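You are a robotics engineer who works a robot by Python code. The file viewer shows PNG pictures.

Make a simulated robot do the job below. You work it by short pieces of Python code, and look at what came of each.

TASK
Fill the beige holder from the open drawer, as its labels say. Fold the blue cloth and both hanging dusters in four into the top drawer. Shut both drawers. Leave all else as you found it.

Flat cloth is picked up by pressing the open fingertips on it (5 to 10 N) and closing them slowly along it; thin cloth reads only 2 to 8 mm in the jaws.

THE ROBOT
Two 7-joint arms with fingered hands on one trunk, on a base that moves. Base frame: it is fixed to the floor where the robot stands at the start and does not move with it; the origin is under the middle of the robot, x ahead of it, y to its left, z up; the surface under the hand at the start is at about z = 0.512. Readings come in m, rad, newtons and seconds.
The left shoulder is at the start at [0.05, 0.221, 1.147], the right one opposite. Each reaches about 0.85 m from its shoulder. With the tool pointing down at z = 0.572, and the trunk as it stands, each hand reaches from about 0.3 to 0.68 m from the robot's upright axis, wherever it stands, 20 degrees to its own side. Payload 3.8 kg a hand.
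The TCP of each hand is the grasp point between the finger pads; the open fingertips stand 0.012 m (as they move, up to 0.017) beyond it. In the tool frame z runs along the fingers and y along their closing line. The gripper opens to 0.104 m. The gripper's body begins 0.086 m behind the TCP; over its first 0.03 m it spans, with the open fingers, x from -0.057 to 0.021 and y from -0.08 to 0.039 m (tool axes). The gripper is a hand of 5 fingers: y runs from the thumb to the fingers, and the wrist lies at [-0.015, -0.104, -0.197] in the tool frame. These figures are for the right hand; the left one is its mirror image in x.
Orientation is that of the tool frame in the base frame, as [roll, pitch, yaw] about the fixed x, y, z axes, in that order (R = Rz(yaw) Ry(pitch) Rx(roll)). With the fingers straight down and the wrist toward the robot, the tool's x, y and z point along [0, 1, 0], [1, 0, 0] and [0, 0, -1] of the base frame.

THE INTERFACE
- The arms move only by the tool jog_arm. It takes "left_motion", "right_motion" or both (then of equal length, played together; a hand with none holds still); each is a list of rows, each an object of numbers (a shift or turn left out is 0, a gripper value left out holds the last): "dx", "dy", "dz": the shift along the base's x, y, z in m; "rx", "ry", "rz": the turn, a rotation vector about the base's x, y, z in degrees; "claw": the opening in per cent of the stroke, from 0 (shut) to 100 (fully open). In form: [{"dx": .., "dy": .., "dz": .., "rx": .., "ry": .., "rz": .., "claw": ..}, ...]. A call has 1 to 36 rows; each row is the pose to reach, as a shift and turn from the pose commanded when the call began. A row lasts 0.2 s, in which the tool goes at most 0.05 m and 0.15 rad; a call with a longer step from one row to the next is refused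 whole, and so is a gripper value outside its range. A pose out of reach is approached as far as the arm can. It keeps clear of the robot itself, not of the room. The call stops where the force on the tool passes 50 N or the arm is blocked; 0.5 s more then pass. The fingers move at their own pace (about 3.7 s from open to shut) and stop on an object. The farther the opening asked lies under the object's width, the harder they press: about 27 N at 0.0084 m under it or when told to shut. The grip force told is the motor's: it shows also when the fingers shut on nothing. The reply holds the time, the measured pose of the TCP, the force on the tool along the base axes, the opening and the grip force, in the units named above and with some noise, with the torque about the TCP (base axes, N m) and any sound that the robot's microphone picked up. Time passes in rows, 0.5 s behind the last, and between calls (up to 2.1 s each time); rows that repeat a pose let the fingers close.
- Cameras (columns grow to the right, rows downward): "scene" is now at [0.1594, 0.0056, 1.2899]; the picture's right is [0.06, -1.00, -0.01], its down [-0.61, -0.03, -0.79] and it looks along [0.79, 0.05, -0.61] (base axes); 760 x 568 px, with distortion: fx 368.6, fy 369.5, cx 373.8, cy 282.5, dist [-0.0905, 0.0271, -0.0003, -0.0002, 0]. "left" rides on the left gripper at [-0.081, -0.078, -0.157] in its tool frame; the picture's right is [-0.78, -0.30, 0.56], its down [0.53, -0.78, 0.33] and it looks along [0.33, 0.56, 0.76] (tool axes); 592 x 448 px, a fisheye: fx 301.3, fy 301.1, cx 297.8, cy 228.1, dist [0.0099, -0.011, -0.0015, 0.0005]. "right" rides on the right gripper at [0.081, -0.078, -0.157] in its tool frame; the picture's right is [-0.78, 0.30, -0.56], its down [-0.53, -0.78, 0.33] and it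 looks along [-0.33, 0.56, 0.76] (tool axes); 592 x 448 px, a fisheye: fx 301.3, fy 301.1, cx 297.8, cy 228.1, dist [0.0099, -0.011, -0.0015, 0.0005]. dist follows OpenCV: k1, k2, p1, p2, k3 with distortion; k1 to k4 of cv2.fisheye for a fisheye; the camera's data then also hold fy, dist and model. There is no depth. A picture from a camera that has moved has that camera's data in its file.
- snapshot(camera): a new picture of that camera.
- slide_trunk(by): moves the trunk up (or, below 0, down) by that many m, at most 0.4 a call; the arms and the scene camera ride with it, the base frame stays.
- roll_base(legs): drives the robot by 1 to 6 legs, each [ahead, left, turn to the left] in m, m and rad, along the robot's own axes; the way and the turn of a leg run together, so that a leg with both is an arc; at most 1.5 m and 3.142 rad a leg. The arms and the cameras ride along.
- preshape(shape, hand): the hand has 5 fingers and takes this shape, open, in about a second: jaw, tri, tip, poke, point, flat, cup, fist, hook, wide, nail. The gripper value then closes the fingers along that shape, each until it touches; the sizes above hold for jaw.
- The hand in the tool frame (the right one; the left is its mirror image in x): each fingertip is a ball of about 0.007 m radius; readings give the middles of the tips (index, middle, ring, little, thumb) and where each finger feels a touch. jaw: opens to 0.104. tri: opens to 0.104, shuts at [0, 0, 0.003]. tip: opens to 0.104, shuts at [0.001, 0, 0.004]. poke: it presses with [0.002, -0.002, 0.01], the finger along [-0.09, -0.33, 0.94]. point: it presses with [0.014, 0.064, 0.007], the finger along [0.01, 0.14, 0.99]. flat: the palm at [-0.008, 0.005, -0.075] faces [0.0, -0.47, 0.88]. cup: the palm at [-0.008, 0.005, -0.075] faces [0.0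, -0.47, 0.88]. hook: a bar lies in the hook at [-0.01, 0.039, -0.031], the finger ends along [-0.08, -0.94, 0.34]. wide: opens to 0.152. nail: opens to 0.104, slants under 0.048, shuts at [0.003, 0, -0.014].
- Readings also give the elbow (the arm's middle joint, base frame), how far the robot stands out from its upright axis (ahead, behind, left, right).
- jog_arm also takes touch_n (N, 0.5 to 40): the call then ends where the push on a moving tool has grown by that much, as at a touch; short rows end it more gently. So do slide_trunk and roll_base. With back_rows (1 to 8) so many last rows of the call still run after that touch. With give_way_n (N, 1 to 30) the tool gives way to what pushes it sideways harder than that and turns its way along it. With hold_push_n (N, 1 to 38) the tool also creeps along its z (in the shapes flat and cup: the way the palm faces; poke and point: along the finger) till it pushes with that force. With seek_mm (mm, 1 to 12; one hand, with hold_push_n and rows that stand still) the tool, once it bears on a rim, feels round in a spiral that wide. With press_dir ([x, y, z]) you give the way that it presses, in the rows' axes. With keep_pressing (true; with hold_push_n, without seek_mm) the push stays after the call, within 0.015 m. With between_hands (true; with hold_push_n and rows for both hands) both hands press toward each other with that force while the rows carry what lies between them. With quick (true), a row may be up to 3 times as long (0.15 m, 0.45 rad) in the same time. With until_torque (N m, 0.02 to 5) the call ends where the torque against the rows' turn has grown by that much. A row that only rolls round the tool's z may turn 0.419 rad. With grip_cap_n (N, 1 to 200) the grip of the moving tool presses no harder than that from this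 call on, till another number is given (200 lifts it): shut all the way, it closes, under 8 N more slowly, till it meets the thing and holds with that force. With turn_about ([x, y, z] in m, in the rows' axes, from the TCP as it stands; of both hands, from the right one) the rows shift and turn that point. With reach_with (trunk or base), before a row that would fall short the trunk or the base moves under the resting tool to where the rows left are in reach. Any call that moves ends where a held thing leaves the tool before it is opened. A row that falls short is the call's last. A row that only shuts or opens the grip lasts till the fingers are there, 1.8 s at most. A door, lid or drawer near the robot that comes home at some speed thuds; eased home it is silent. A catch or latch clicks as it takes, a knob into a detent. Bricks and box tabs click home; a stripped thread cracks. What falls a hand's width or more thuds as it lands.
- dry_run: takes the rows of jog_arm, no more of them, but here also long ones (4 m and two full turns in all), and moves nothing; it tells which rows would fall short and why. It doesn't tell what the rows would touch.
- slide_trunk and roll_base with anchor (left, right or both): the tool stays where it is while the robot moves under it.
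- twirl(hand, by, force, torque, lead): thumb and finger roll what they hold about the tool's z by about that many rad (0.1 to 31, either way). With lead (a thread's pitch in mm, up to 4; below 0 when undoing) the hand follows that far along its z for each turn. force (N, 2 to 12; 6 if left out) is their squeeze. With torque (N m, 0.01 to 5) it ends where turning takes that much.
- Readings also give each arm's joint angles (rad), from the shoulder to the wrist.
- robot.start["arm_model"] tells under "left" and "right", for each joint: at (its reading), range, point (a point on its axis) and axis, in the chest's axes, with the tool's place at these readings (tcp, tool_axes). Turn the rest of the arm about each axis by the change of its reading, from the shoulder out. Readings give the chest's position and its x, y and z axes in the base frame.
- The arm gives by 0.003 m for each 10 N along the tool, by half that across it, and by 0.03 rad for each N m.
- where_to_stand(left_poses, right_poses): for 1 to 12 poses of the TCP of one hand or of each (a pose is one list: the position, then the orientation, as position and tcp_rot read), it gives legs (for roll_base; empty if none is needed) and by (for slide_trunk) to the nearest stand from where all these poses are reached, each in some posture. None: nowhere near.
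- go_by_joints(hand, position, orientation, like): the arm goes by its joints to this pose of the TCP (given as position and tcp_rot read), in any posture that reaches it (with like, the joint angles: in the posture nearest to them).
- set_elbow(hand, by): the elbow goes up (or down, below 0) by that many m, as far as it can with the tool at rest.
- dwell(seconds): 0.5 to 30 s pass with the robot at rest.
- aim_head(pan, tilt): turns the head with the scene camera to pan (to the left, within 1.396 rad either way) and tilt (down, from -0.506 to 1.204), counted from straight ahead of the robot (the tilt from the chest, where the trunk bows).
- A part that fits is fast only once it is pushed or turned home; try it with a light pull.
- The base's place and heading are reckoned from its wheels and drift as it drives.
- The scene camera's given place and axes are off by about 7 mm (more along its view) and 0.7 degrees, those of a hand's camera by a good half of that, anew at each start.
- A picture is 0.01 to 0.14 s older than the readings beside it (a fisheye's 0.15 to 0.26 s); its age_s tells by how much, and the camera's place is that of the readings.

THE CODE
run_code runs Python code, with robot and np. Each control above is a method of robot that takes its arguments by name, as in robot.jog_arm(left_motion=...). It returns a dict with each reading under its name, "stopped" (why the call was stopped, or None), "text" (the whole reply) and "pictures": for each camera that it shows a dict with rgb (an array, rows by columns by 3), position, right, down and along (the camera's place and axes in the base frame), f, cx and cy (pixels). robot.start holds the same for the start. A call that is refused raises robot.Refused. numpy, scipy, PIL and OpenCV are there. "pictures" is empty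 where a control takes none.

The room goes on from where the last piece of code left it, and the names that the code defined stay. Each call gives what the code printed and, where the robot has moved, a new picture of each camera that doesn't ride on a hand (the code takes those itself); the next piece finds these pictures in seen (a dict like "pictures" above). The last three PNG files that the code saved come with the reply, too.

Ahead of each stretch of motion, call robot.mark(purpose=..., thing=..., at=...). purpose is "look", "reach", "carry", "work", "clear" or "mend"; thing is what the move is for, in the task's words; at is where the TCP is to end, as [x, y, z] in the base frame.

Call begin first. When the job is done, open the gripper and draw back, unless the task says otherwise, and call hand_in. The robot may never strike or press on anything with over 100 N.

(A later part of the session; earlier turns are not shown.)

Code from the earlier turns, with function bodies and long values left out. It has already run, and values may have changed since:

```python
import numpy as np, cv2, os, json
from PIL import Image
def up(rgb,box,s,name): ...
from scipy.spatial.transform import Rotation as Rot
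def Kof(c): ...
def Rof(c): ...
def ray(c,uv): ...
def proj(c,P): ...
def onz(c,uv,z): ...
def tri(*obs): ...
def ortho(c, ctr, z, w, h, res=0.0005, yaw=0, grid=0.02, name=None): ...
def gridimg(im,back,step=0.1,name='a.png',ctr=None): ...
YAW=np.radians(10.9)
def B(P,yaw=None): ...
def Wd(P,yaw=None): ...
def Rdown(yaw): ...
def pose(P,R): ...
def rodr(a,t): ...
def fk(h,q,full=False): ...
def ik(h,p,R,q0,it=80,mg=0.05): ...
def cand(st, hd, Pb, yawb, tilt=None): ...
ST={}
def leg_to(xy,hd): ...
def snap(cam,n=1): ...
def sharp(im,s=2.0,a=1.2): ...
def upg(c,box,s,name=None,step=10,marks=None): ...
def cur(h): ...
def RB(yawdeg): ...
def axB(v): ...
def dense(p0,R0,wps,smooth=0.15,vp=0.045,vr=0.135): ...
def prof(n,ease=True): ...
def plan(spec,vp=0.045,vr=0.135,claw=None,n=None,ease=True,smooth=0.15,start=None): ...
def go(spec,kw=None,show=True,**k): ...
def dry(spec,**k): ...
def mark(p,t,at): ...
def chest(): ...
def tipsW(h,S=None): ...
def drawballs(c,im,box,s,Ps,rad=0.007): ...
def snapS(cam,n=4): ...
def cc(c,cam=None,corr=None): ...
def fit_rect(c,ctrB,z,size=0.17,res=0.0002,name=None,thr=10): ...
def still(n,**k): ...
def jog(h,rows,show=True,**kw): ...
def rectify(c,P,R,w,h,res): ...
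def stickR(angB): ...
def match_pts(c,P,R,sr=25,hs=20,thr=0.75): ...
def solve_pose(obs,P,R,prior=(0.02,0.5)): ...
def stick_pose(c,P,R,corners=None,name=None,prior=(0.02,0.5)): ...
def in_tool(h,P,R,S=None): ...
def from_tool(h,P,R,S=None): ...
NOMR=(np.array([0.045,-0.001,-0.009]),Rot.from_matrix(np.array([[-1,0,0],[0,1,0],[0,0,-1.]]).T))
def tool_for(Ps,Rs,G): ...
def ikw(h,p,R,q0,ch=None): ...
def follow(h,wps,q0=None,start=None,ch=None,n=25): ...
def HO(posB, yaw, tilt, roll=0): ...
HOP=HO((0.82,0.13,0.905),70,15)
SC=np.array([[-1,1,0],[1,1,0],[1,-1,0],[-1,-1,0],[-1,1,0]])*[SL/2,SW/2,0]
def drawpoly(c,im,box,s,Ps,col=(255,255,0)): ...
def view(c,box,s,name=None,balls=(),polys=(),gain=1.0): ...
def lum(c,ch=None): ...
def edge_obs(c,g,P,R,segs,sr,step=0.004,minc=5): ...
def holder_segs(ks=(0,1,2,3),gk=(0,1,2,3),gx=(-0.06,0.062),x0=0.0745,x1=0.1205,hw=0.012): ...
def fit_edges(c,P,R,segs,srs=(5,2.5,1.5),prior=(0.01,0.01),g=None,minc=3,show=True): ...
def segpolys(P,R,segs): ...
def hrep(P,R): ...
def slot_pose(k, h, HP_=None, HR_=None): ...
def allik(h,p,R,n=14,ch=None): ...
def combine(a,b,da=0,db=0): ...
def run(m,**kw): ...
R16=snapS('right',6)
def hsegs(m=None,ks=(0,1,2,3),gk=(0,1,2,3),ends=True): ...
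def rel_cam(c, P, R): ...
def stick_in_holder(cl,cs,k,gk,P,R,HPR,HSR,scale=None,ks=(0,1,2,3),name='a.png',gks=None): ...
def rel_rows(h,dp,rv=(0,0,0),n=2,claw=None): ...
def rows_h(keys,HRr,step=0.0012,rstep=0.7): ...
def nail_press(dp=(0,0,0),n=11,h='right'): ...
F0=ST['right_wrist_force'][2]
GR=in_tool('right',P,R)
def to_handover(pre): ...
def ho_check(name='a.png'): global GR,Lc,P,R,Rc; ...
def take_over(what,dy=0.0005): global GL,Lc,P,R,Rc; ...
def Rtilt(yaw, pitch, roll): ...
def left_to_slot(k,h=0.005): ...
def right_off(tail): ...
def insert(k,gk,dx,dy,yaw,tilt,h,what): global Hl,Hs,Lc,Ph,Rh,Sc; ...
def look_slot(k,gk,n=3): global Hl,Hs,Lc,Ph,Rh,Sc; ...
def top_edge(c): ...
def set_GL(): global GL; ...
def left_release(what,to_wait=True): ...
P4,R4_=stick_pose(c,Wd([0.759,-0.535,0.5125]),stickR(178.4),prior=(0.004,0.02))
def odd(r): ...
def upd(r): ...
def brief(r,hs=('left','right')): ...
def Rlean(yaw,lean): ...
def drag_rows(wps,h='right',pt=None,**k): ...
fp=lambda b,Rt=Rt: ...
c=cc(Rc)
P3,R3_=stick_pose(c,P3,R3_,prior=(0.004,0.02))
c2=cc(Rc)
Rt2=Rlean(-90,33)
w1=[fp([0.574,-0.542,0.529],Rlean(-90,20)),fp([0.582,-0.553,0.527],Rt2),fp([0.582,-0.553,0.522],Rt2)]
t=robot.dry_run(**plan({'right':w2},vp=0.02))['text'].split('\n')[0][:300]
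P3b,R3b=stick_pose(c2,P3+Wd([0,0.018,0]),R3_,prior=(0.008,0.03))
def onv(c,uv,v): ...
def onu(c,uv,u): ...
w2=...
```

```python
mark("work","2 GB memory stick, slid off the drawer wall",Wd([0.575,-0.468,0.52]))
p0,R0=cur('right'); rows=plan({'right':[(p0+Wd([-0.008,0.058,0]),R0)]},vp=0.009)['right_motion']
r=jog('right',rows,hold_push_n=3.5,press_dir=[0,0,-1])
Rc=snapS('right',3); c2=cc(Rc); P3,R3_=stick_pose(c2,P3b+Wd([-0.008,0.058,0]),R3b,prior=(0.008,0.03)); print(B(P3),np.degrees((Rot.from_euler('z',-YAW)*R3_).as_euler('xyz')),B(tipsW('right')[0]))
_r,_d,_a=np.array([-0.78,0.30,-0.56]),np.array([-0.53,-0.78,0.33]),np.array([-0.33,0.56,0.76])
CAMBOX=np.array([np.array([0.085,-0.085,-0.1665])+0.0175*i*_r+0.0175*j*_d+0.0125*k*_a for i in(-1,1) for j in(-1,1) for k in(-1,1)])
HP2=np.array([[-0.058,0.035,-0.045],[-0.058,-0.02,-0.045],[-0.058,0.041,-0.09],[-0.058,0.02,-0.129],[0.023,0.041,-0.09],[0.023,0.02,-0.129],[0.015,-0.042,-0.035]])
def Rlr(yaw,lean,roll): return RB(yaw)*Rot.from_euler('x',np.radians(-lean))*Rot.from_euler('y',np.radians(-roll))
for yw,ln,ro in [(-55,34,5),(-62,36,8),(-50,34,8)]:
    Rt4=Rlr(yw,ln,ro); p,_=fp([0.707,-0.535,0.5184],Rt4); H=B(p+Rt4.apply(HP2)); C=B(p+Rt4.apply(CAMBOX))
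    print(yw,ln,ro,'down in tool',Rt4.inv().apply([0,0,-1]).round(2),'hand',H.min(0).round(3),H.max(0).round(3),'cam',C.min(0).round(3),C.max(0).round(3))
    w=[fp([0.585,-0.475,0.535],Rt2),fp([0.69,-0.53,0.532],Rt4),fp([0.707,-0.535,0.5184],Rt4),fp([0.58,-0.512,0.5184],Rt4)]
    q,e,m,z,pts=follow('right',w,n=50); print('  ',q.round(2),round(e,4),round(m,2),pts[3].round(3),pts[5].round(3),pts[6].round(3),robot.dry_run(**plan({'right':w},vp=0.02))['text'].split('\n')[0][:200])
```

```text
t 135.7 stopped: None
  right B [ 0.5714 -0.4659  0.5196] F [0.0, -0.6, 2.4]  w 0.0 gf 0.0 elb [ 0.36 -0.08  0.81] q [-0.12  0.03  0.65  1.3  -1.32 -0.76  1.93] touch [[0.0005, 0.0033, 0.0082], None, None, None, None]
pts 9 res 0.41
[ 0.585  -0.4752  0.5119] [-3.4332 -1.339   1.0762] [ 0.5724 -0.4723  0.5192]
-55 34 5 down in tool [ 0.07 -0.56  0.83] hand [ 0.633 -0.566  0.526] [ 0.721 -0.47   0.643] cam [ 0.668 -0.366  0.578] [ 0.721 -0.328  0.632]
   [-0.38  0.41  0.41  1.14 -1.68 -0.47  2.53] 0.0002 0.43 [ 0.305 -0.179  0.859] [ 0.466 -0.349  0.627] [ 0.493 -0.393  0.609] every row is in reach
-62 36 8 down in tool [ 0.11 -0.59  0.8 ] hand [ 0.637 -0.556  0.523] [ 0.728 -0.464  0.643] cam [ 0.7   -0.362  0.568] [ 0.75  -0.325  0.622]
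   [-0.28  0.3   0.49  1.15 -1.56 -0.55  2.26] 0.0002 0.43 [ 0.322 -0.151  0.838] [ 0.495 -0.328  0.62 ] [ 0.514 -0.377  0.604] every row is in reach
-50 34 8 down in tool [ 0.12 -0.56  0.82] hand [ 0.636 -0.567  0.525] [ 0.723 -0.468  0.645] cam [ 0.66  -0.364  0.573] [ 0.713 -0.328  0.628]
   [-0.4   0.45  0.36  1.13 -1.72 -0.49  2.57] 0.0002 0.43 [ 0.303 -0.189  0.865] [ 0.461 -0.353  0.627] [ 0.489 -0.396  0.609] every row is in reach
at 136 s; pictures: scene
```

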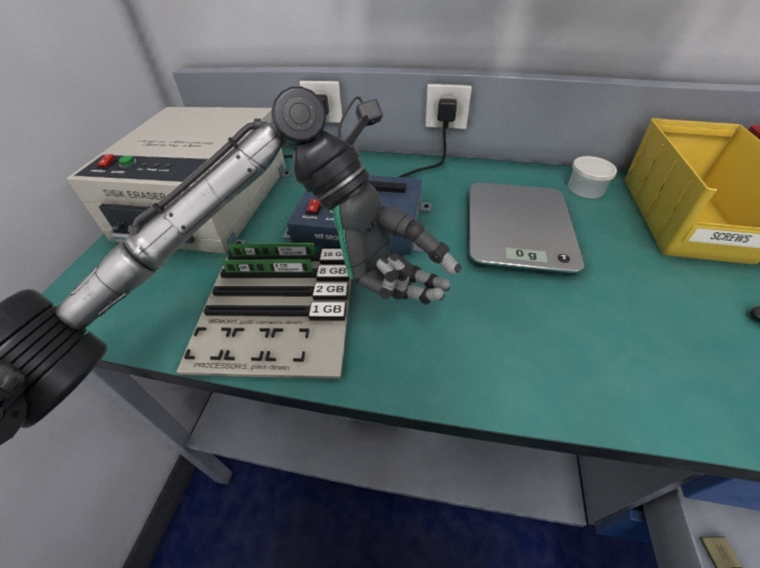

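```python
Rt4=Rlr(-55,34,5); POKE=np.array([0.002,0.002,0.0035])
mark("reach","1 GB memory stick",Wd([0.709,-0.536,0.52]))
w=[fp([0.58,-0.478,0.533],Rt2),fp([0.695,-0.532,0.531],Rt4),fp([0.709,-0.536,0.522],Rt4)]
r=go({'right':w},vp=0.025,vr=0.12,kw=dict(touch_n=6))
Rc=snapS('right',3); c=cc(Rc); P4,R4_=stick_pose(c,P4,R4_,prior=(0.004,0.02)); print(B(P4),B(tipsW('right')[0]))
view(c,(130,60,400,380),3,'a.png',tipsW('right')[:1],gain=1.3);
```

```text
t 142.7 stopped: None
  right B [ 0.7054 -0.5333  0.5224] F [-0.3, 0.1, -0.4]  w 0.0 gf 0.1 elb [ 0.41 -0.2   0.84] q [ 0.01  0.51  0.26  0.87 -1.51 -0.46  2.31] touch None
pts 21 res 0.4
[ 0.7617 -0.5385  0.5094] [ 0.7083 -0.534   0.5203]
at 143 s; pictures: scene, a.png
```

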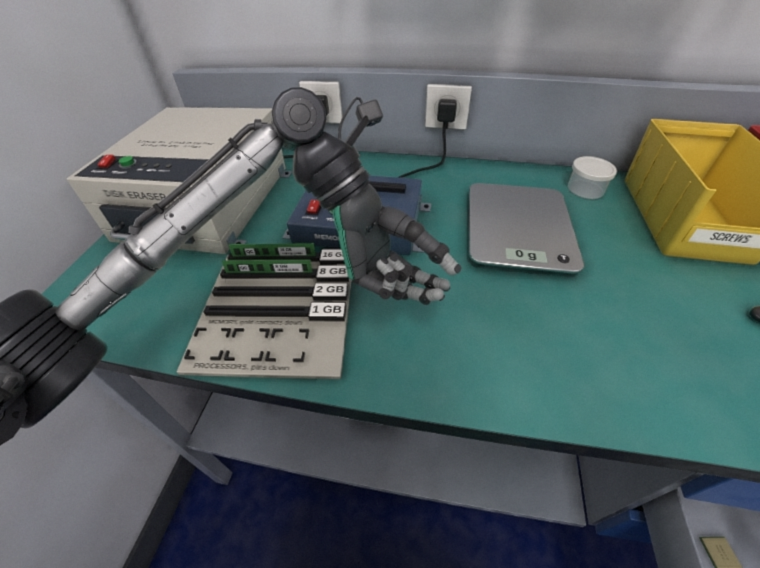

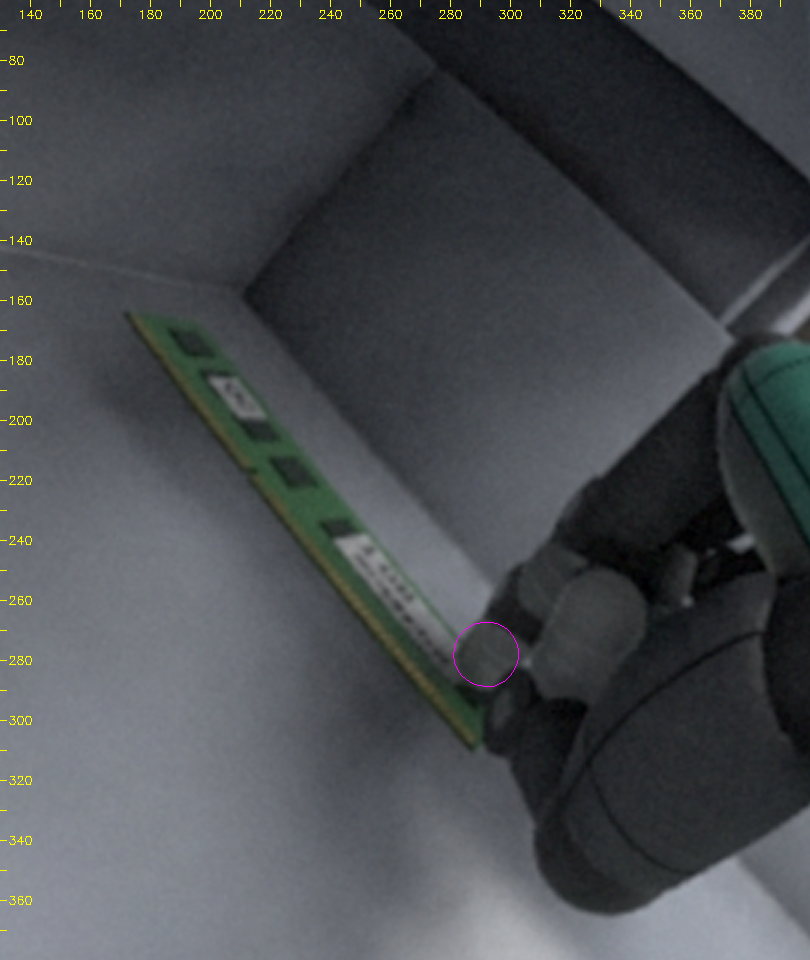

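```python
mark("work","1 GB memory stick, drawn out from under the top drawer",Wd([0.58,-0.512,0.52]))
d0=Wd([0.004,-0.002,0]); rows=rel_rows('right',d0,n=1)*6
for f_ in prof(16): rows.append(dict(zip(['dx','dy','dz'],map(float,d0+f_*Wd([-0.136,0.026,0])))))
r=jog('right',rows,hold_push_n=3.5,press_dir=[0,0,-1])
Rc=snapS('right',3); c=cc(Rc); im,bk=ortho(c,Wd([0.65,-0.46]),0.511,0.3,0.4,res=0.0006,yaw=YAW); Image.fromarray(np.hstack([im[:666,:500],view(c,(130,80,400,413),2,gain=1.3)[:666]])).save('a.png'); print(B(tipsW('right')[0]))
```

```text
t 147.4 stopped: None
  right B [ 0.5748 -0.51    0.5205] F [0.7, -0.3, 4.1]  w 0.0 gf 0.0 elb [ 0.3  -0.19  0.87] q [-0.41  0.48  0.31  1.14 -1.55 -0.55  2.53] touch [[0.0029, -0.0031, 0.0071], None, None, None, None]
[ 0.5776 -0.5105  0.5173]
at 147 s; pictures: scene, a.png
```

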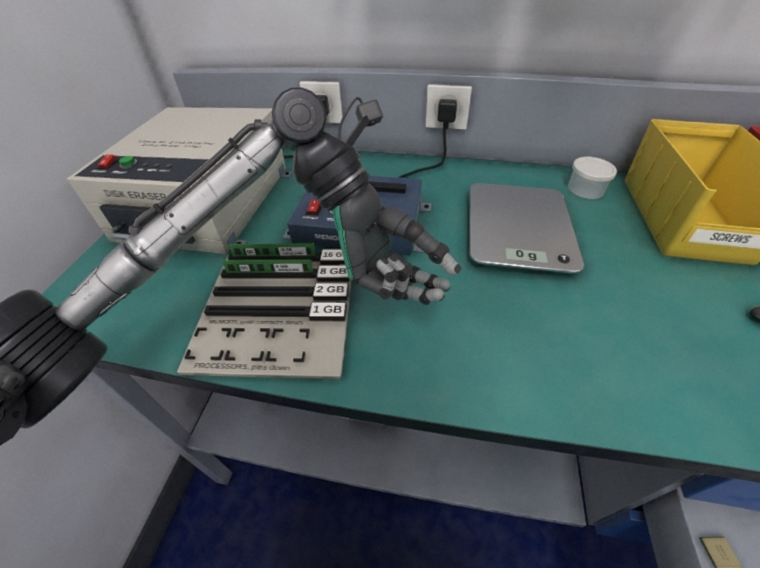

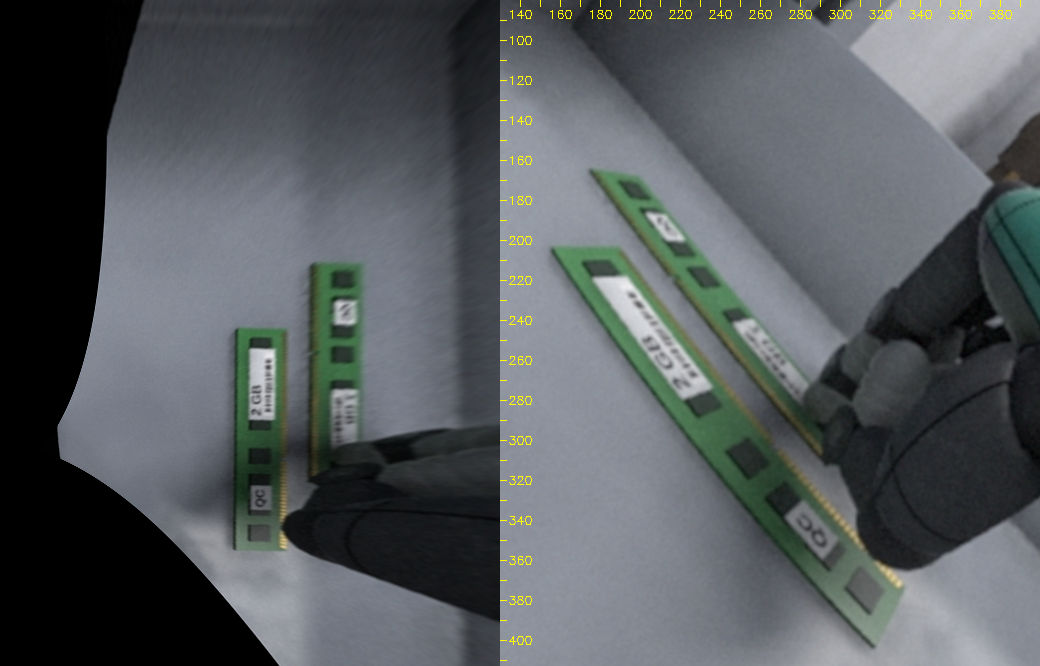

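```python
P3,R3_=stick_pose(c,Wd([0.586,-0.467,0.511]),stickR(0),prior=(0.004,0.02)); print(B(P3))
P4,R4_=stick_pose(c,Wd([0.626,-0.512,0.511]),stickR(179.5),prior=(0.004,0.02)); print(B(P4),np.degrees((Rot.from_euler('z',-YAW)*R4_).as_euler('xyz')))
BOXES=[((0.386,-0.217,0.50),(0.85,-0.212,0.606)),((0.386,-0.594,0.50),(0.85,-0.589,0.606)),((0.368,-0.612,0.49),(0.387,-0.198,0.639)),((0.725,-0.612,0.64),(1.2,-0.198,0.79)),((0.70,-0.66,0.785),(1.3,0.8,0.822)),((0.682,-0.48,0.703),(0.73,-0.33,0.715))]
def clear(Pb,rad=0.0,boxes=None):
    Pb=np.atleast_2d(Pb); d=[np.linalg.norm(np.maximum(0,np.maximum(np.array(lo)-Pb,Pb-np.array(hi))),axis=1).min() for lo,hi in (boxes or BOXES)]; return min(d)-rad
def clearance(p,Rt,pts=None):
    C=B(p+Rt.apply(CAMBOX)); C=np.vstack([C]+[(C[i]+C[j])/2 for i in range(8) for j in range(i)])
    W=B(p+Rt.apply(np.array([[-0.015,-0.104,-0.197],[-0.015,-0.071,-0.153]])))
    o=[clear(B(p+Rt.apply(HP2))),clear(C),clear(W,0.042)]
    if pts is not None: o.append(clear(np.linspace(pts[3],pts[5],12),0.04))
    return np.round(o,3)
for yw,ln,ro,vt in [(-45,32,-15,-0.36),(-40,32,-18,-0.35),(-50,31,-18,-0.37),(-50,31,-18,-0.35),(-60,30,-18,-0.36),(-35,32,-20,-0.35)]:
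    Rt5=Rlr(yw,ln,ro); a=fp([0.63,-0.467,0.5184],Rt5); b=fp([0.622,vt,0.5184],Rt5)
    w=[fp([0.59,-0.50,0.533],Rt4),a,b]; q,e,m,z,pts=follow('right',w,n=40)
    print(yw,ln,ro,vt,Rt5.inv().apply([0,0,-1]).round(2),'low',B(a[0]+Rt5.apply(HP2))[:,2].min().round(3),clearance(*a),np.min([clearance(a[0]+t*(b[0]-a[0]),Rt5) for t in np.linspace(0,1,12)],0),clearance(*b,pts),q.round(2),round(e,4),robot.dry_run(**plan({'right':w},vp=0.02))['text'].split('\n')[0][:100])
Ps,Rs=HOP; hr=tool_for(Ps,Rs,GR); qh=[-0.965,2.246,1.031,1.955,2.117,-0.452,-0.571]
for vt in (-0.35,-0.37):
    w=[(Wd([0.76,-0.2,0.93]),RB(70)),(Wd([0.60,-0.30,0.88]),RB(75)),(Wd([0.60,vt,0.62]),RB(90)),(Wd([0.62,vt,0.504]),RB(90))]
    q,e,m,z,pts=follow('right',w,q0=qh,start=hr,n=50); print(q.round(2),round(e,4),round(m,2),clearance(*w[-1],pts))
```

```text
pts 21 res 0.38
[ 0.5865 -0.4667  0.5121]
pts 19 res 0.39
[ 0.6271 -0.5125  0.511 ] [  1.5621  -0.3943 178.8989]
-45 32 -15 -0.36 [-0.22 -0.53  0.82] low 0.529 [0.064 0.082 0.018] [0.064 0.002 0.01 ] [0.1   0.002 0.01  0.006] [-0.58  0.75 -0.17  1.39 -1.57 -0.8   2.95] 0.0643 right hand would fall short: row 5, 6, 7, 8, 9, 10, 11, 12 (row 5: joint 7 at its end (1 is at the s
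-40 32 -18 -0.35 [-0.26 -0.53  0.81] low 0.53 [0.058 0.098 0.007] [ 0.058  0.    -0.001] [ 0.095  0.    -0.001 -0.002] [-0.68  0.68 -0.01  1.43 -1.74 -0.69  2.95] 0.1035 right hand would fall short: row 4, 5, 6, 7, 8, 9, 10, 11, 12, 13 (row 4: joint 7 at its end (1 is a
-50 31 -18 -0.37 [-0.26 -0.52  0.82] low 0.531 [0.065 0.081 0.021] [0.065 0.002 0.013] [0.108 0.002 0.013 0.01 ] [-0.59  0.68 -0.08  1.4  -1.57 -0.74  2.95] 0.0598 right hand would fall short: row 4, 5, 6, 7, 8, 9, 10, 11 (row 4: joint 7 at its end (1 is at the sh
-50 31 -18 -0.35 [-0.26 -0.52  0.82] low 0.531 [0.065 0.081 0.021] [0.065 0.003 0.002] [0.088 0.009 0.002 0.002] [-0.59  0.68 -0.12  1.42 -1.57 -0.78  2.95] 0.0597 right hand would fall short: row 4, 5, 6, 7, 8, 9, 10, 11 (row 4: joint 7 at its end (1 is at the sh
-60 30 -18 -0.36 [-0.27 -0.5   0.82] low 0.531 [0.073 0.069 0.041] [ 0.073  0.005 -0.012] [ 0.092  0.012 -0.012 -0.01 ] [-0.57  0.47  0.07  1.44 -1.54 -0.68  2.79] 0.0103 right hand would fall short: row 5 (row 5: joint 7 at its end (1 is at the shoulder); short by 0.009
-35 32 -20 -0.35 [-0.29 -0.53  0.8 ] low 0.528 [ 0.051  0.086 -0.   ] [ 0.051  0.006 -0.008] [ 0.1    0.006 -0.008 -0.006] [-0.74  0.74  0.01  1.44 -1.75 -0.68  2.95] 0.1385 right hand would fall short: row 5, 6, 7, 8, 9, 10, 11, 12, 13, 14 (row 5: joint 7 at its end (1 is 
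[ 0.15  0.86 -0.12  0.74  1.65 -1.41 -2.43] 0.0002 0.16 [0.048 0.126 0.005 0.007]
[ 0.29  0.85 -0.17  0.55  1.63 -1.46 -2.53] 0.0002 0.16 [0.048 0.123 0.005 0.007]
at 147 s; pictures: scene
```

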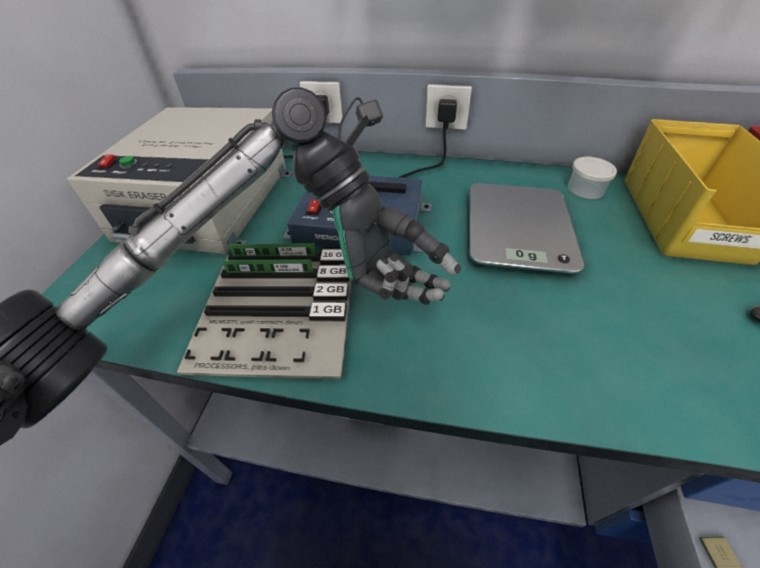

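```python
def sim_push(path,c0,th0,rho,mu=0.6,rad=0.005):
    c_=np.array(c0,float); th=np.radians(th0); vmin=9; log=[]
    pts=np.vstack([np.linspace(path[i],path[i+1],200) for i in range(len(path)-1)])
    for i in range(1,len(pts)):
        Rm=np.array([[np.cos(th),-np.sin(th)],[np.sin(th),np.cos(th)]]); q=Rm.T@(pts[i]-c_); pen=q[1]+0.015+rad
        if pen>0 and abs(q[0])<0.066 and q[1]<0:
            rr=np.array([q[0],-0.015]); J=np.array([-rr[1],rr[0]]); A=np.eye(2)+np.outer(J,J)/rho**2
            vp=np.array([(Rm.T@(pts[i]-pts[i-1]))[0],pen]); f=np.linalg.solve(A,vp)
            if abs(f[0])>mu*f[1]: f=np.array([np.sign(f[0])*mu,1.]); f*=pen/(A@f)[1]
            c_=c_+Rm@f; th+=J@f/rho**2
        K=c_+np.array([[.066,-.015],[.066,.015]])@Rm.T; vmin=min(vmin,K[:,1].min())
        if i%200==199: log.append((c_.round(3).tolist(),round(np.degrees(th)),round(q[0],3)))
    return log,round(vmin,3)
path=np.array([(0.540,-0.493),(0.536,-0.44),(0.541,-0.39),(0.558,-0.345),(0.585,-0.31),(0.61,-0.295)])
for rho in (0.068,0.052,0.039): print(rho,sim_push(path,(0.5865,-0.4667),0,rho))
Rt6=Rlr(-72,16,0); w=[fp([0.562,-0.508,0.533],Rlr(-60,28,3)),fp([0.54,-0.497,0.528],Rt6),fp([0.54,-0.495,0.52],Rt6)]
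w2=w+[fp([x,y,0.518],Rt6) for x,y in path[1:]]
q,e,m,z,pts=follow('right',w2,n=60); print(q.round(2),e,m,[clearance(*x).tolist() for x in w2],robot.dry_run(**plan({'right':w2},vp=0.02))['text'].split('\n')[0][:200])
```

```text
0.068 ([([0.585, -0.435], -19, np.float64(-0.045)), ([0.588, -0.402], -38, np.float64(-0.044)), ([0.599, -0.371], -57, np.float64(-0.045)), ([0.617, -0.348], -73, np.float64(-0.045)), ([0.634, -0.337], -85, np.float64(-0.044))], np.float64(-0.482))
0.052 ([([0.585, -0.441], -25, np.float64(-0.045)), ([0.589, -0.417], -51, np.float64(-0.051)), ([0.598, -0.401], -72, np.float64(-0.066)), ([0.598, -0.401], -72, np.float64(-0.091)), ([0.598, -0.401], -72, np.float64(-0.097))], np.float64(-0.483))
0.039 ([([0.586, -0.448], -33, np.float64(-0.047)), ([0.59, -0.435], -60, np.float64(-0.063)), ([0.591, -0.433], -64, np.float64(-0.094)), ([0.591, -0.433], -64, np.float64(-0.113)), ([0.591, -0.433], -64, np.float64(-0.116))], np.float64(-0.5))
[-0.49  0.21  0.13  1.77 -0.81 -0.98  1.75] 0.00018839594510704265 0.4761469990360081 [[0.048, 0.091, 0.036], [0.056, 0.083, 0.061], [0.058, 0.086, 0.057], [0.081, 0.062, 0.052], [0.086, 0.031, 0.039], [0.074, 0.032, 0.007], [0.039, 0.058, 0.001], [0.024, 0.067, 0.005]] every row is in reach
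at 147 s; pictures: scene
```

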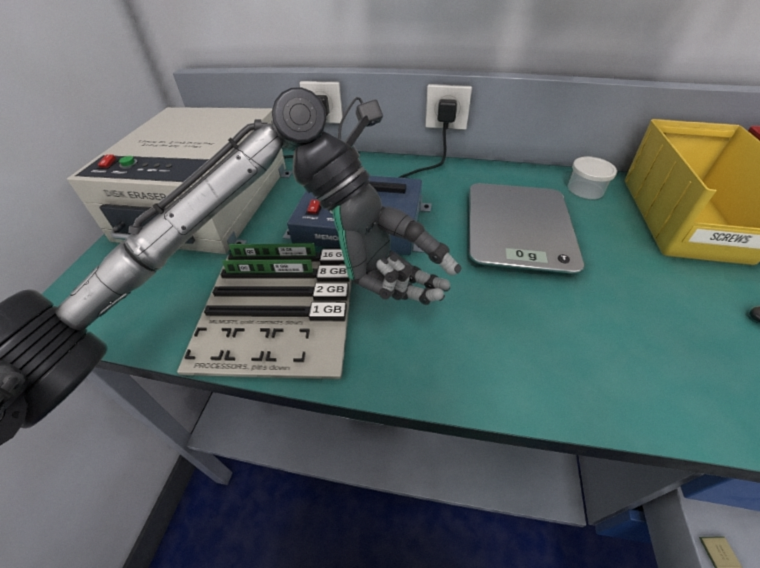

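```python
Rt6=Rlr(-72,13,0); mark("reach","2 GB memory stick",Wd([0.54,-0.495,0.52]))
w=[fp([0.566,-0.509,0.532],Rlr(-59,29,3)),fp([0.539,-0.499,0.529],Rt6),fp([0.539,-0.497,0.5215],Rt6)]
r=go({'right':w},vp=0.02,vr=0.12); print(B(tipsW('right')[0]))
mark("work","2 GB memory stick, swung round",Wd([0.541,-0.40,0.52]))
p0,R0=cur('right'); rows=still(5)+plan({'right':[(p0+Wd([-0.003,0.053,0]),R0),(p0+Wd([0.001,0.10,0]),R0)]},vp=0.008)['right_motion']
r=jog('right',rows,hold_push_n=2,press_dir=[0,0,-1]); print(B(tipsW('right')[0]))
def drawer_view(name='a.png',ctr=(0.60,-0.41),z=0.5122):
    global Rc,c,bk
    Rc=snapS('right',3); c=cc(Rc); im,bk=ortho(c,Wd(ctr),z,0.40,0.40,res=0.0005,yaw=YAW); Image.fromarray(im).save(name)
drawer_view()
```

```text
t 149.1 stopped: None
  right B [ 0.5351 -0.4945  0.5223] F [-0.3, 0.2, 0.4]  w 0.0 gf 0.2 elb [ 0.27 -0.22  0.91] q [-0.6   0.56  0.39  1.42 -0.39 -0.56  1.74] touch None
[ 0.5383 -0.4949  0.5198]
t 153.4 stopped: None
  right B [ 0.5358 -0.3949  0.5206] F [-1.1, -0.2, 2.6]  w 0.0 gf 0.0 elb [ 0.24 -0.16  0.89] q [-0.65  0.33  0.35  1.68 -0.58 -0.72  1.74] touch [[0.0052, 0.0025, 0.011], None, None, None, None]
[ 0.5375 -0.3952  0.5171]
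at 153 s; pictures: scene, a.png
```

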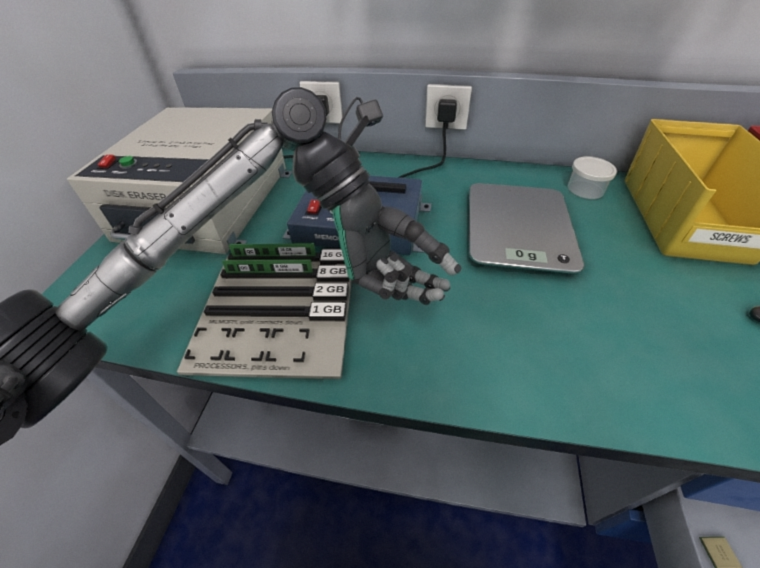

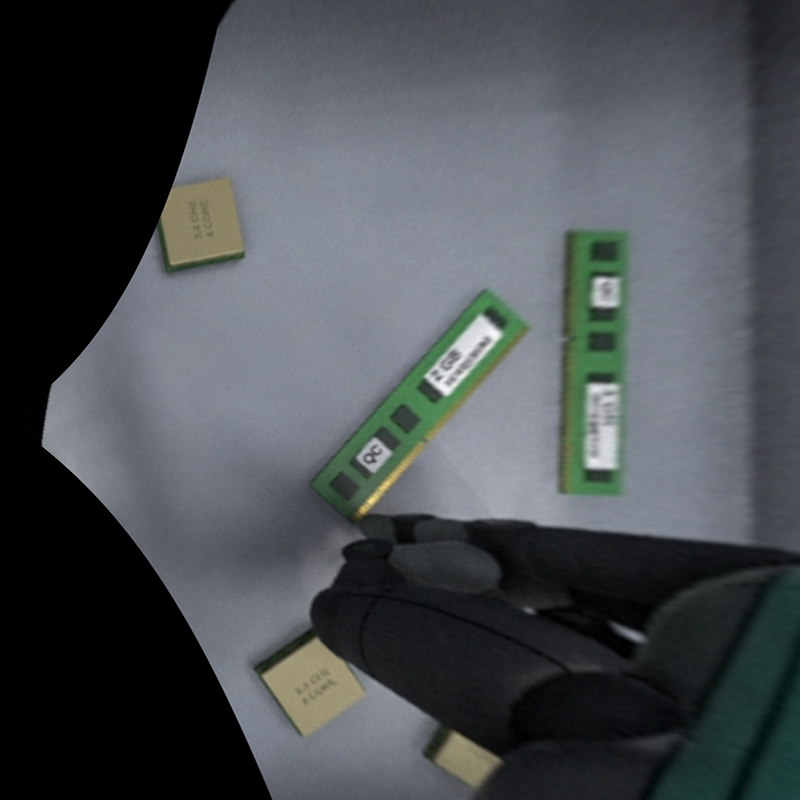

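```python
P3,R3_=stick_pose(c,Wd([0.597,-0.419,0.5122]),stickR(-42),prior=(0.004,0.02)); th=np.degrees((Rot.from_euler('z',-YAW)*R3_).as_euler('xyz'))[2]; print(B(P3),th)
path=np.array([(0.5375,-0.3965),(0.553,-0.399),(0.576,-0.379),(0.600,-0.366),(0.617,-0.362)])
for rho in (0.068,0.055): print(rho,sim_push(path,B(P3)[:2],th,rho,mu=0.2,rad=0.003))
p0,R0=cur('right'); w=[(p0+Wd([*(x-path[0]),0]),R0) for x in path[1:]]; print([clearance(*x).tolist() for x in w])
mark("work","2 GB memory stick, swung round",w[-1][0])
r=jog('right',plan({'right':w},vp=0.008)['right_motion'],hold_push_n=2,press_dir=[0,0,-1]); print(B(tipsW('right')[0]))
drawer_view()
```

```text
pts 23 res 0.31
[ 0.5969 -0.4213  0.5123] -41.99459782587157
0.068 ([([0.6, -0.419], -44, np.float64(-0.048)), ([0.617, -0.408], -56, np.float64(-0.047)), ([0.635, -0.401], -66, np.float64(-0.046)), ([0.647, -0.399], -73, np.float64(-0.044))], np.float64(-0.477))
0.055 ([([0.599, -0.42], -45, np.float64(-0.047)), ([0.615, -0.41], -60, np.float64(-0.046)), ([0.63, -0.405], -74, np.float64(-0.045)), ([0.641, -0.404], -82, np.float64(-0.045))], np.float64(-0.477))
[[0.1, 0.045, 0.053], [0.103, 0.033, 0.04], [0.083, 0.03, 0.029], [0.071, 0.03, 0.026]]
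t 156.5 stopped: None
  right B [ 0.6152 -0.3599  0.52  ] F [-0.1, -0.4, 1.2]  w 0.0 gf 0.0 elb [ 0.28 -0.15  0.86] q [-0.45  0.31  0.25  1.68 -0.58 -0.87  1.63] touch [[0.0049, 0.0031, 0.0112], None, None, None, None]
[ 0.6182 -0.3602  0.5171]
at 156 s; pictures: scene, a.png
```

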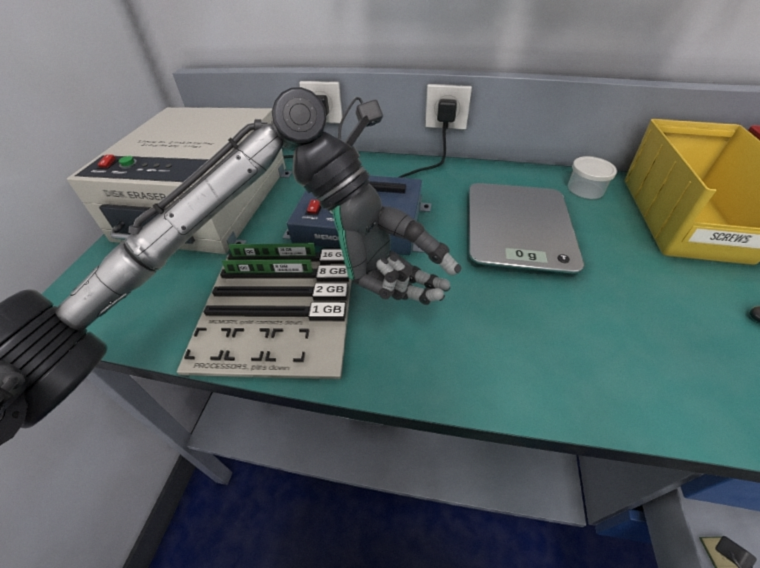

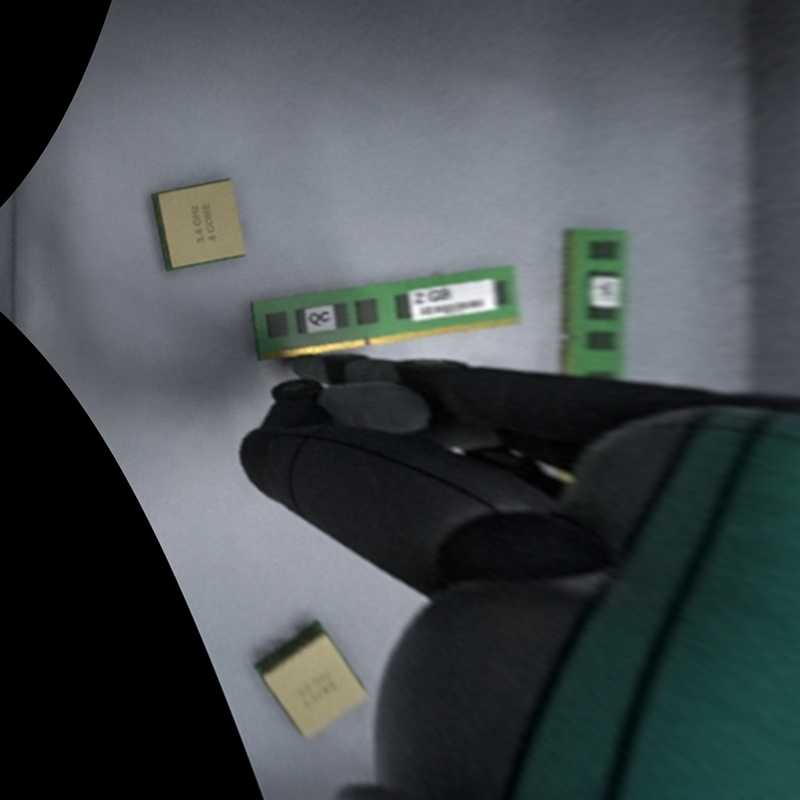

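```python
P3,R3_=stick_pose(c,Wd([0.644,-0.403,0.5122]),stickR(-82),prior=(0.004,0.02)); th3=np.degrees((Rot.from_euler('z',-YAW)*R3_).as_euler('xyz'))[2]; print(B(P3),th3)
def path_clear(h,w):
    PP,RR,_=dense(*cur(h),w); return np.min([clearance(PP[i],RR[i]) for i in range(0,400,8)],0)
p0,R0=cur('right'); w=[(p0+Wd([-0.015,-0.003,0.018]),R0),(Wd([0.552,-0.49,0.545]),RB(-91))]
print(path_clear('right',w),follow('right',w)[:3])
mark("reach","1 GB memory stick",Wd([0.583,-0.513,0.504]))
r=go({'right':w},vp=0.03)
r=upd(robot.preshape(shape='nail',hand='right'))
Rc=snapS('right',3); c=cc(Rc); P4,R4_=stick_pose(c,P4,R4_,prior=(0.004,0.02)); th4=np.degrees((Rot.from_euler('z',-YAW)*R4_).as_euler('xyz'))[2]; print(B(P4),th4)
def pinch_pose(P,th,a=0.044,z=0.507):
    Rt=RB(th+90); p=P+Rot.from_euler('z',YAW+np.radians(th)).apply([a,0.001,0]); p[2]=z; return p,Rt
pp=pinch_pose(P4,th4); print(B(pp[0]))
view(c,(60,100,400,380),2.5,'a.png',gain=1.2);
```

```text
pts 24 res 0.34
[ 0.643  -0.4064  0.5102] -81.73184918401533
[0.067 0.013 0.026] (array([-0.4711,  0.5481,  0.5249,  1.4885,  0.1057, -0.9461,  1.4135]), np.float64(0.0001955603947073226), np.float64(0.6249041047696805))
t 158.4 stopped: None
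  right B [ 0.5521 -0.4901  0.545 ] F [-0.2, 0.1, 0.5]  w 0.0 gf 0.1 elb [ 0.3  -0.22  0.89] q [-0.47  0.54  0.54  1.49  0.11 -0.96  1.4 ] touch None
few 0
Traceback (most recent call last):
  File "code67", line 10, in <module>
    Rc=snapS('right',3); c=cc(Rc); P4,R4_=stick_pose(c,P4,R4_,prior=(0.004,0.02)); th4=np.degrees((Rot.from_euler('z',-YAW)*R4_).as_euler('xyz'))[2]; print(B(P4),th4)
                                          ~~~~~~~~~~^^^^^^^^^^^^^^^^^^^^^^^^^^^^^
  File "code22", line 26, in stick_pose
    print('pts',len(X),'res',round(float(e),2))
                                         ^
UnboundLocalError: cannot access local variable 'e' where it is not associated with a value
at 160 s; pictures: scene
```

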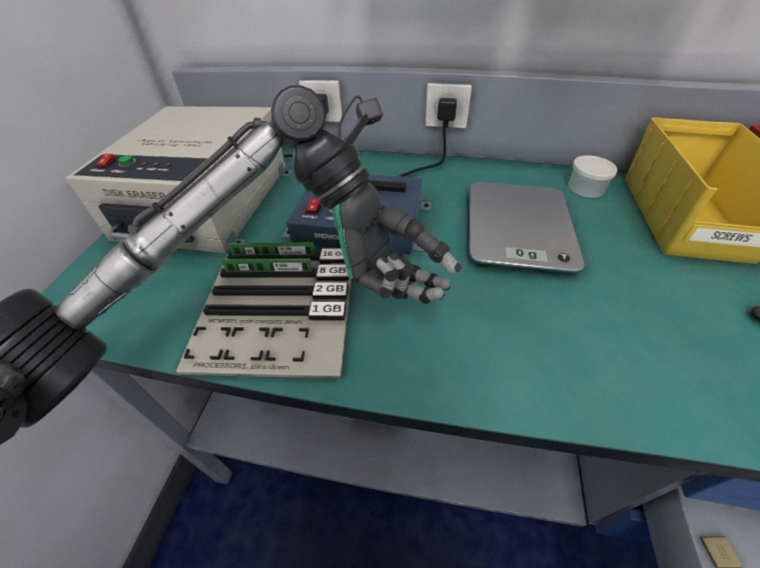

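```python
def stick_pose(c,P,R,corners=None,name=None,prior=(0.02,0.5)):
    e=9
    for sr in (38,15,8):
        X,U=match_pts(c,P,R,sr)
        if len(X)<5: print('FEW',len(X)); break
        P,R,e=solve_pose([(c,X,U)],P,R,prior)
    print('pts',len(X),'res',round(float(e),2))
    return P,R
drawer_view(); view(c,(60,100,400,380),2.5,'b.png',tipsW('right')[[0,4]],[P4+R4_.apply(SC)],gain=1.2);
```

```text
at 163 s; pictures: a.png, b.png
```

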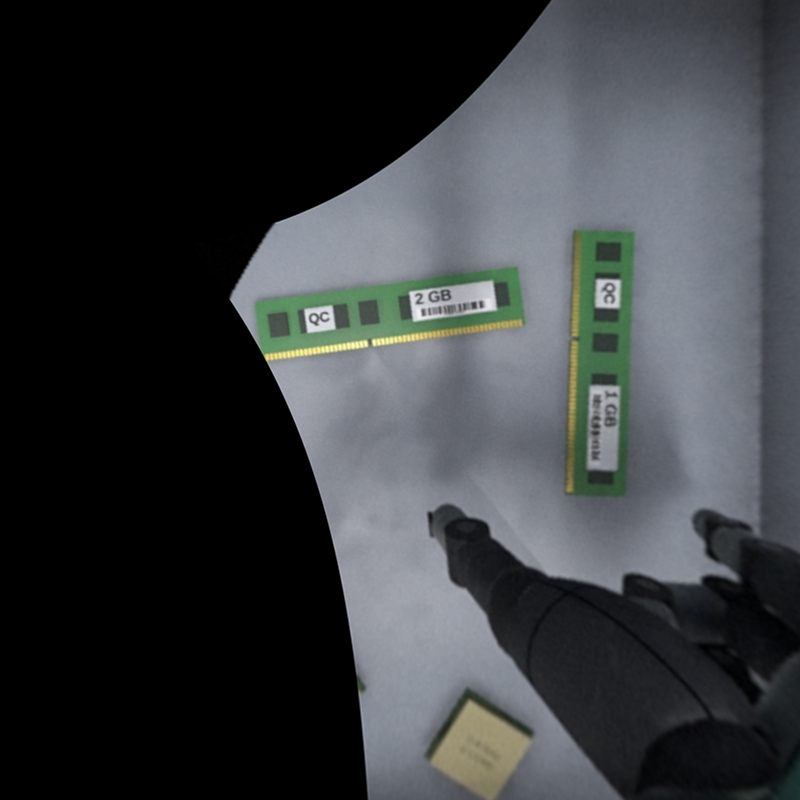

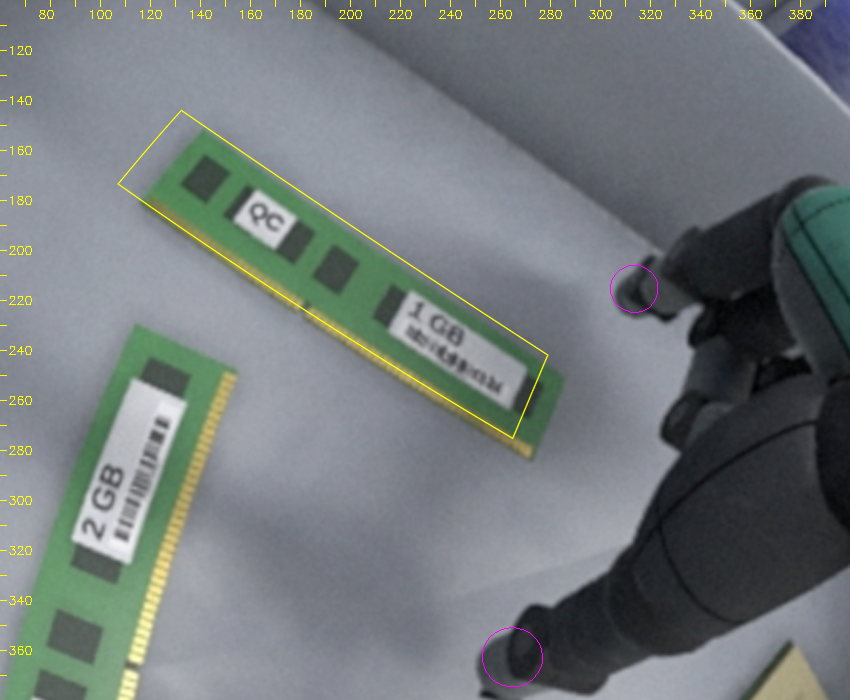

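```python
def ang(R): return float(np.degrees((Rot.from_euler('z',-YAW)*R).as_euler('xyz'))[2])
P4,R4_=stick_pose(c,Wd([0.618,-0.511,0.512]),stickR(178.3),prior=(0.004,0.02)); th4=ang(R4_); print(B(P4),th4)
def pinch_pose(P,th,a=0.044,z=0.507):
    Rt=RB(th+90); p=P+Rot.from_euler('z',YAW+np.radians(th)).apply([a,0.001,0]); p[2]=z; return p,Rt
pp=pinch_pose(P4,th4); w=[(Wd([0.558,-0.507,0.525]),pp[1]),pp]; print(B(pp[0]),path_clear('right',w))
r=go({'right':w},n=12,claw={'right':40})
Rc=snapS('right',3); c=cc(Rc); P,R=stick_pose(c,P4,R4_); g=in_tool('right',P,R); print(B(P),g[0],np.degrees((g[1]*NOMR[1].inv()).as_rotvec()),r['right_fingertips'][0],r['right_fingertips'][4])
```

```text
pts 24 res 0.09
[ 0.6186 -0.5096  0.5123] 177.9709232347911
[ 0.5746 -0.5091  0.507 ] [0.038 0.01  0.077]
t 167.4 stopped: None
  right B [ 0.5741 -0.5094  0.5075] F [-0.2, 0.6, 0.8]  w 0.0426 gf 0.0 elb [ 0.34 -0.22  0.87] q [-0.27  0.58  0.44  1.23  0.07 -0.86  1.39] touch None
pts 24 res 0.1
[ 0.6184 -0.5098  0.5123] [ 0.0442 -0.0009 -0.0051] [-1.0778  0.1137  0.2585] [0.0008, 0.0279, -0.0139] [0.0008, -0.0274, -0.0151]
at 167 s; pictures: scene
```

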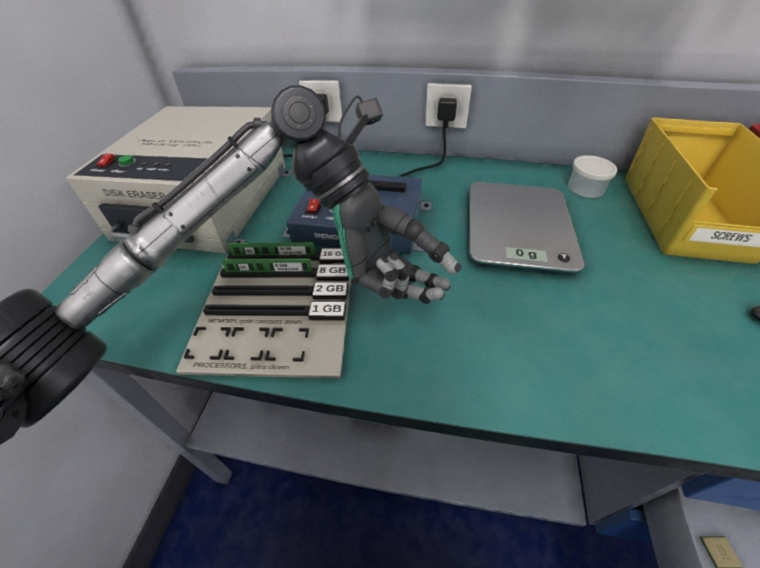

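```python
def nail_pick(lift,what,dp=(0,0,-0.002),n=9):
    global F0
    F0=ST['right_wrist_force'][2]; r=nail_press(dp,n=n)
    if not r.get('right_touch'): print('NOT DOWN'); return False
    r=jog('right',still(2,claw=0),hold_push_n=3,grip_cap_n=5)
    mark("carry",what,np.array(r['right_position'])+Wd(lift[-1]))
    r=jog('right',[dict(zip(['dx','dy','dz'],map(float,Wd(v)))) for v in lift])
    return r['stopped'] is None and r['right_grip_force']>3
ok=nail_pick([(0,0,0.003),(-0.002,0,0.007),(-0.008,0.002,0.012),(-0.016,0.006,0.02),(-0.021,0.012,0.03)],"1 GB memory stick")
Rc=snapS('right',3); c=cc(Rc)
P,R=stick_pose(c,*from_tool('right',*NOMR)); GR=in_tool('right',P,R); print(ok,B(P),GR[0],np.degrees((GR[1]*NOMR[1].inv()).as_rotvec()))
wr=to_handover([(Wd([0.555,-0.45,0.68]),RB(-62))])
print(follow('right',wr,n=40)[:4],path_clear('right',wr)); dry({'right':wr},vp=0.04,vr=0.125)
```

```text
t 169.3 stopped: None
  right B [ 0.5746 -0.5089  0.5044] F [-0.4, -0.5, 3.6] [-0.39, -0.37, 2.56] w 0.0426 gf 0.0 elb [ 0.34 -0.22  0.87] q [-0.26  0.57  0.44  1.22  0.06 -0.86  1.4 ] touch [[0.0046, 0.0245, -0.0071], None, None, None, None]
t 171.2 stopped: None
  right B [ 0.5747 -0.5087  0.5046] F [-0.9, 0.4, 3.2] [-0.55, 0.44, 3.45] w 0.0224 gf 5.5 elb [ 0.34 -0.22  0.87] q [-0.26  0.58  0.44  1.22  0.06 -0.86  1.4 ] touch [[-0.0001, 0.0125, -0.0084], None, None, None, [0.0036, -0.0174, -0.0078]]
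  !! stopped in row 5 (right hand): the held thing left the tool; the commanded pose is now the measured one
t 172.6 stopped: stopped in row 5 (right hand): the held thing left the tool; the commanded pose is now the
  right B [ 0.5534 -0.4976  0.5339] F [-0.7, 0.5, 0.7]  w 0.0125 gf 0.1 elb [ 0.31 -0.22  0.88] q [-0.42  0.54  0.52  1.42  0.09 -0.93  1.39] touch None
FEW 3
pts 3 res 9.0
False [ 0.5984 -0.498   0.5427] [ 0.045 -0.001 -0.009] [0. 0. 0.]
(array([-1.1019,  2.1906,  1.1694,  1.9418,  2.1006, -0.4977, -0.5714]), np.float64(0.00014387785733327473), np.float64(0.050000000000000044), np.float64(0.880315625644994)) [0.053 0.013 0.099]
28 rows: every row is in reach
right fingertips at the last pose, as now bent (base frame): [[0.822, 0.282, 0.911], [0.832, 0.262, 0.941], [0.847, 0.254, 0.948], [0.858, 0.25, 0.954], [0.821, 0.265, 0.908]]
at 173 s; pictures: scene
```

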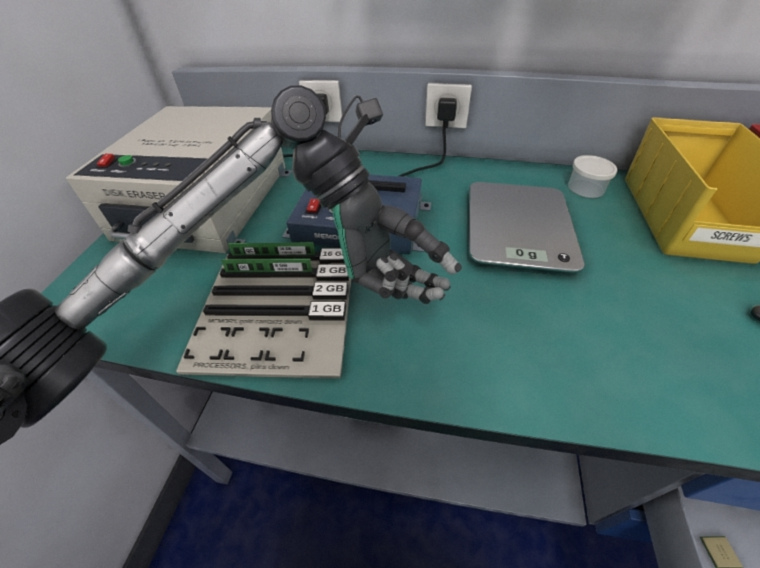

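```python
drawer_view(); ctr,an,_=fit_rect(c,[0.615,-0.508],0.5123,size=0.16)
```

```text
ctr [ 0.6099 -0.5023  0.5123] size [0.1336, 0.0311] ang 174.05
at 173 s; pictures: a.png
```

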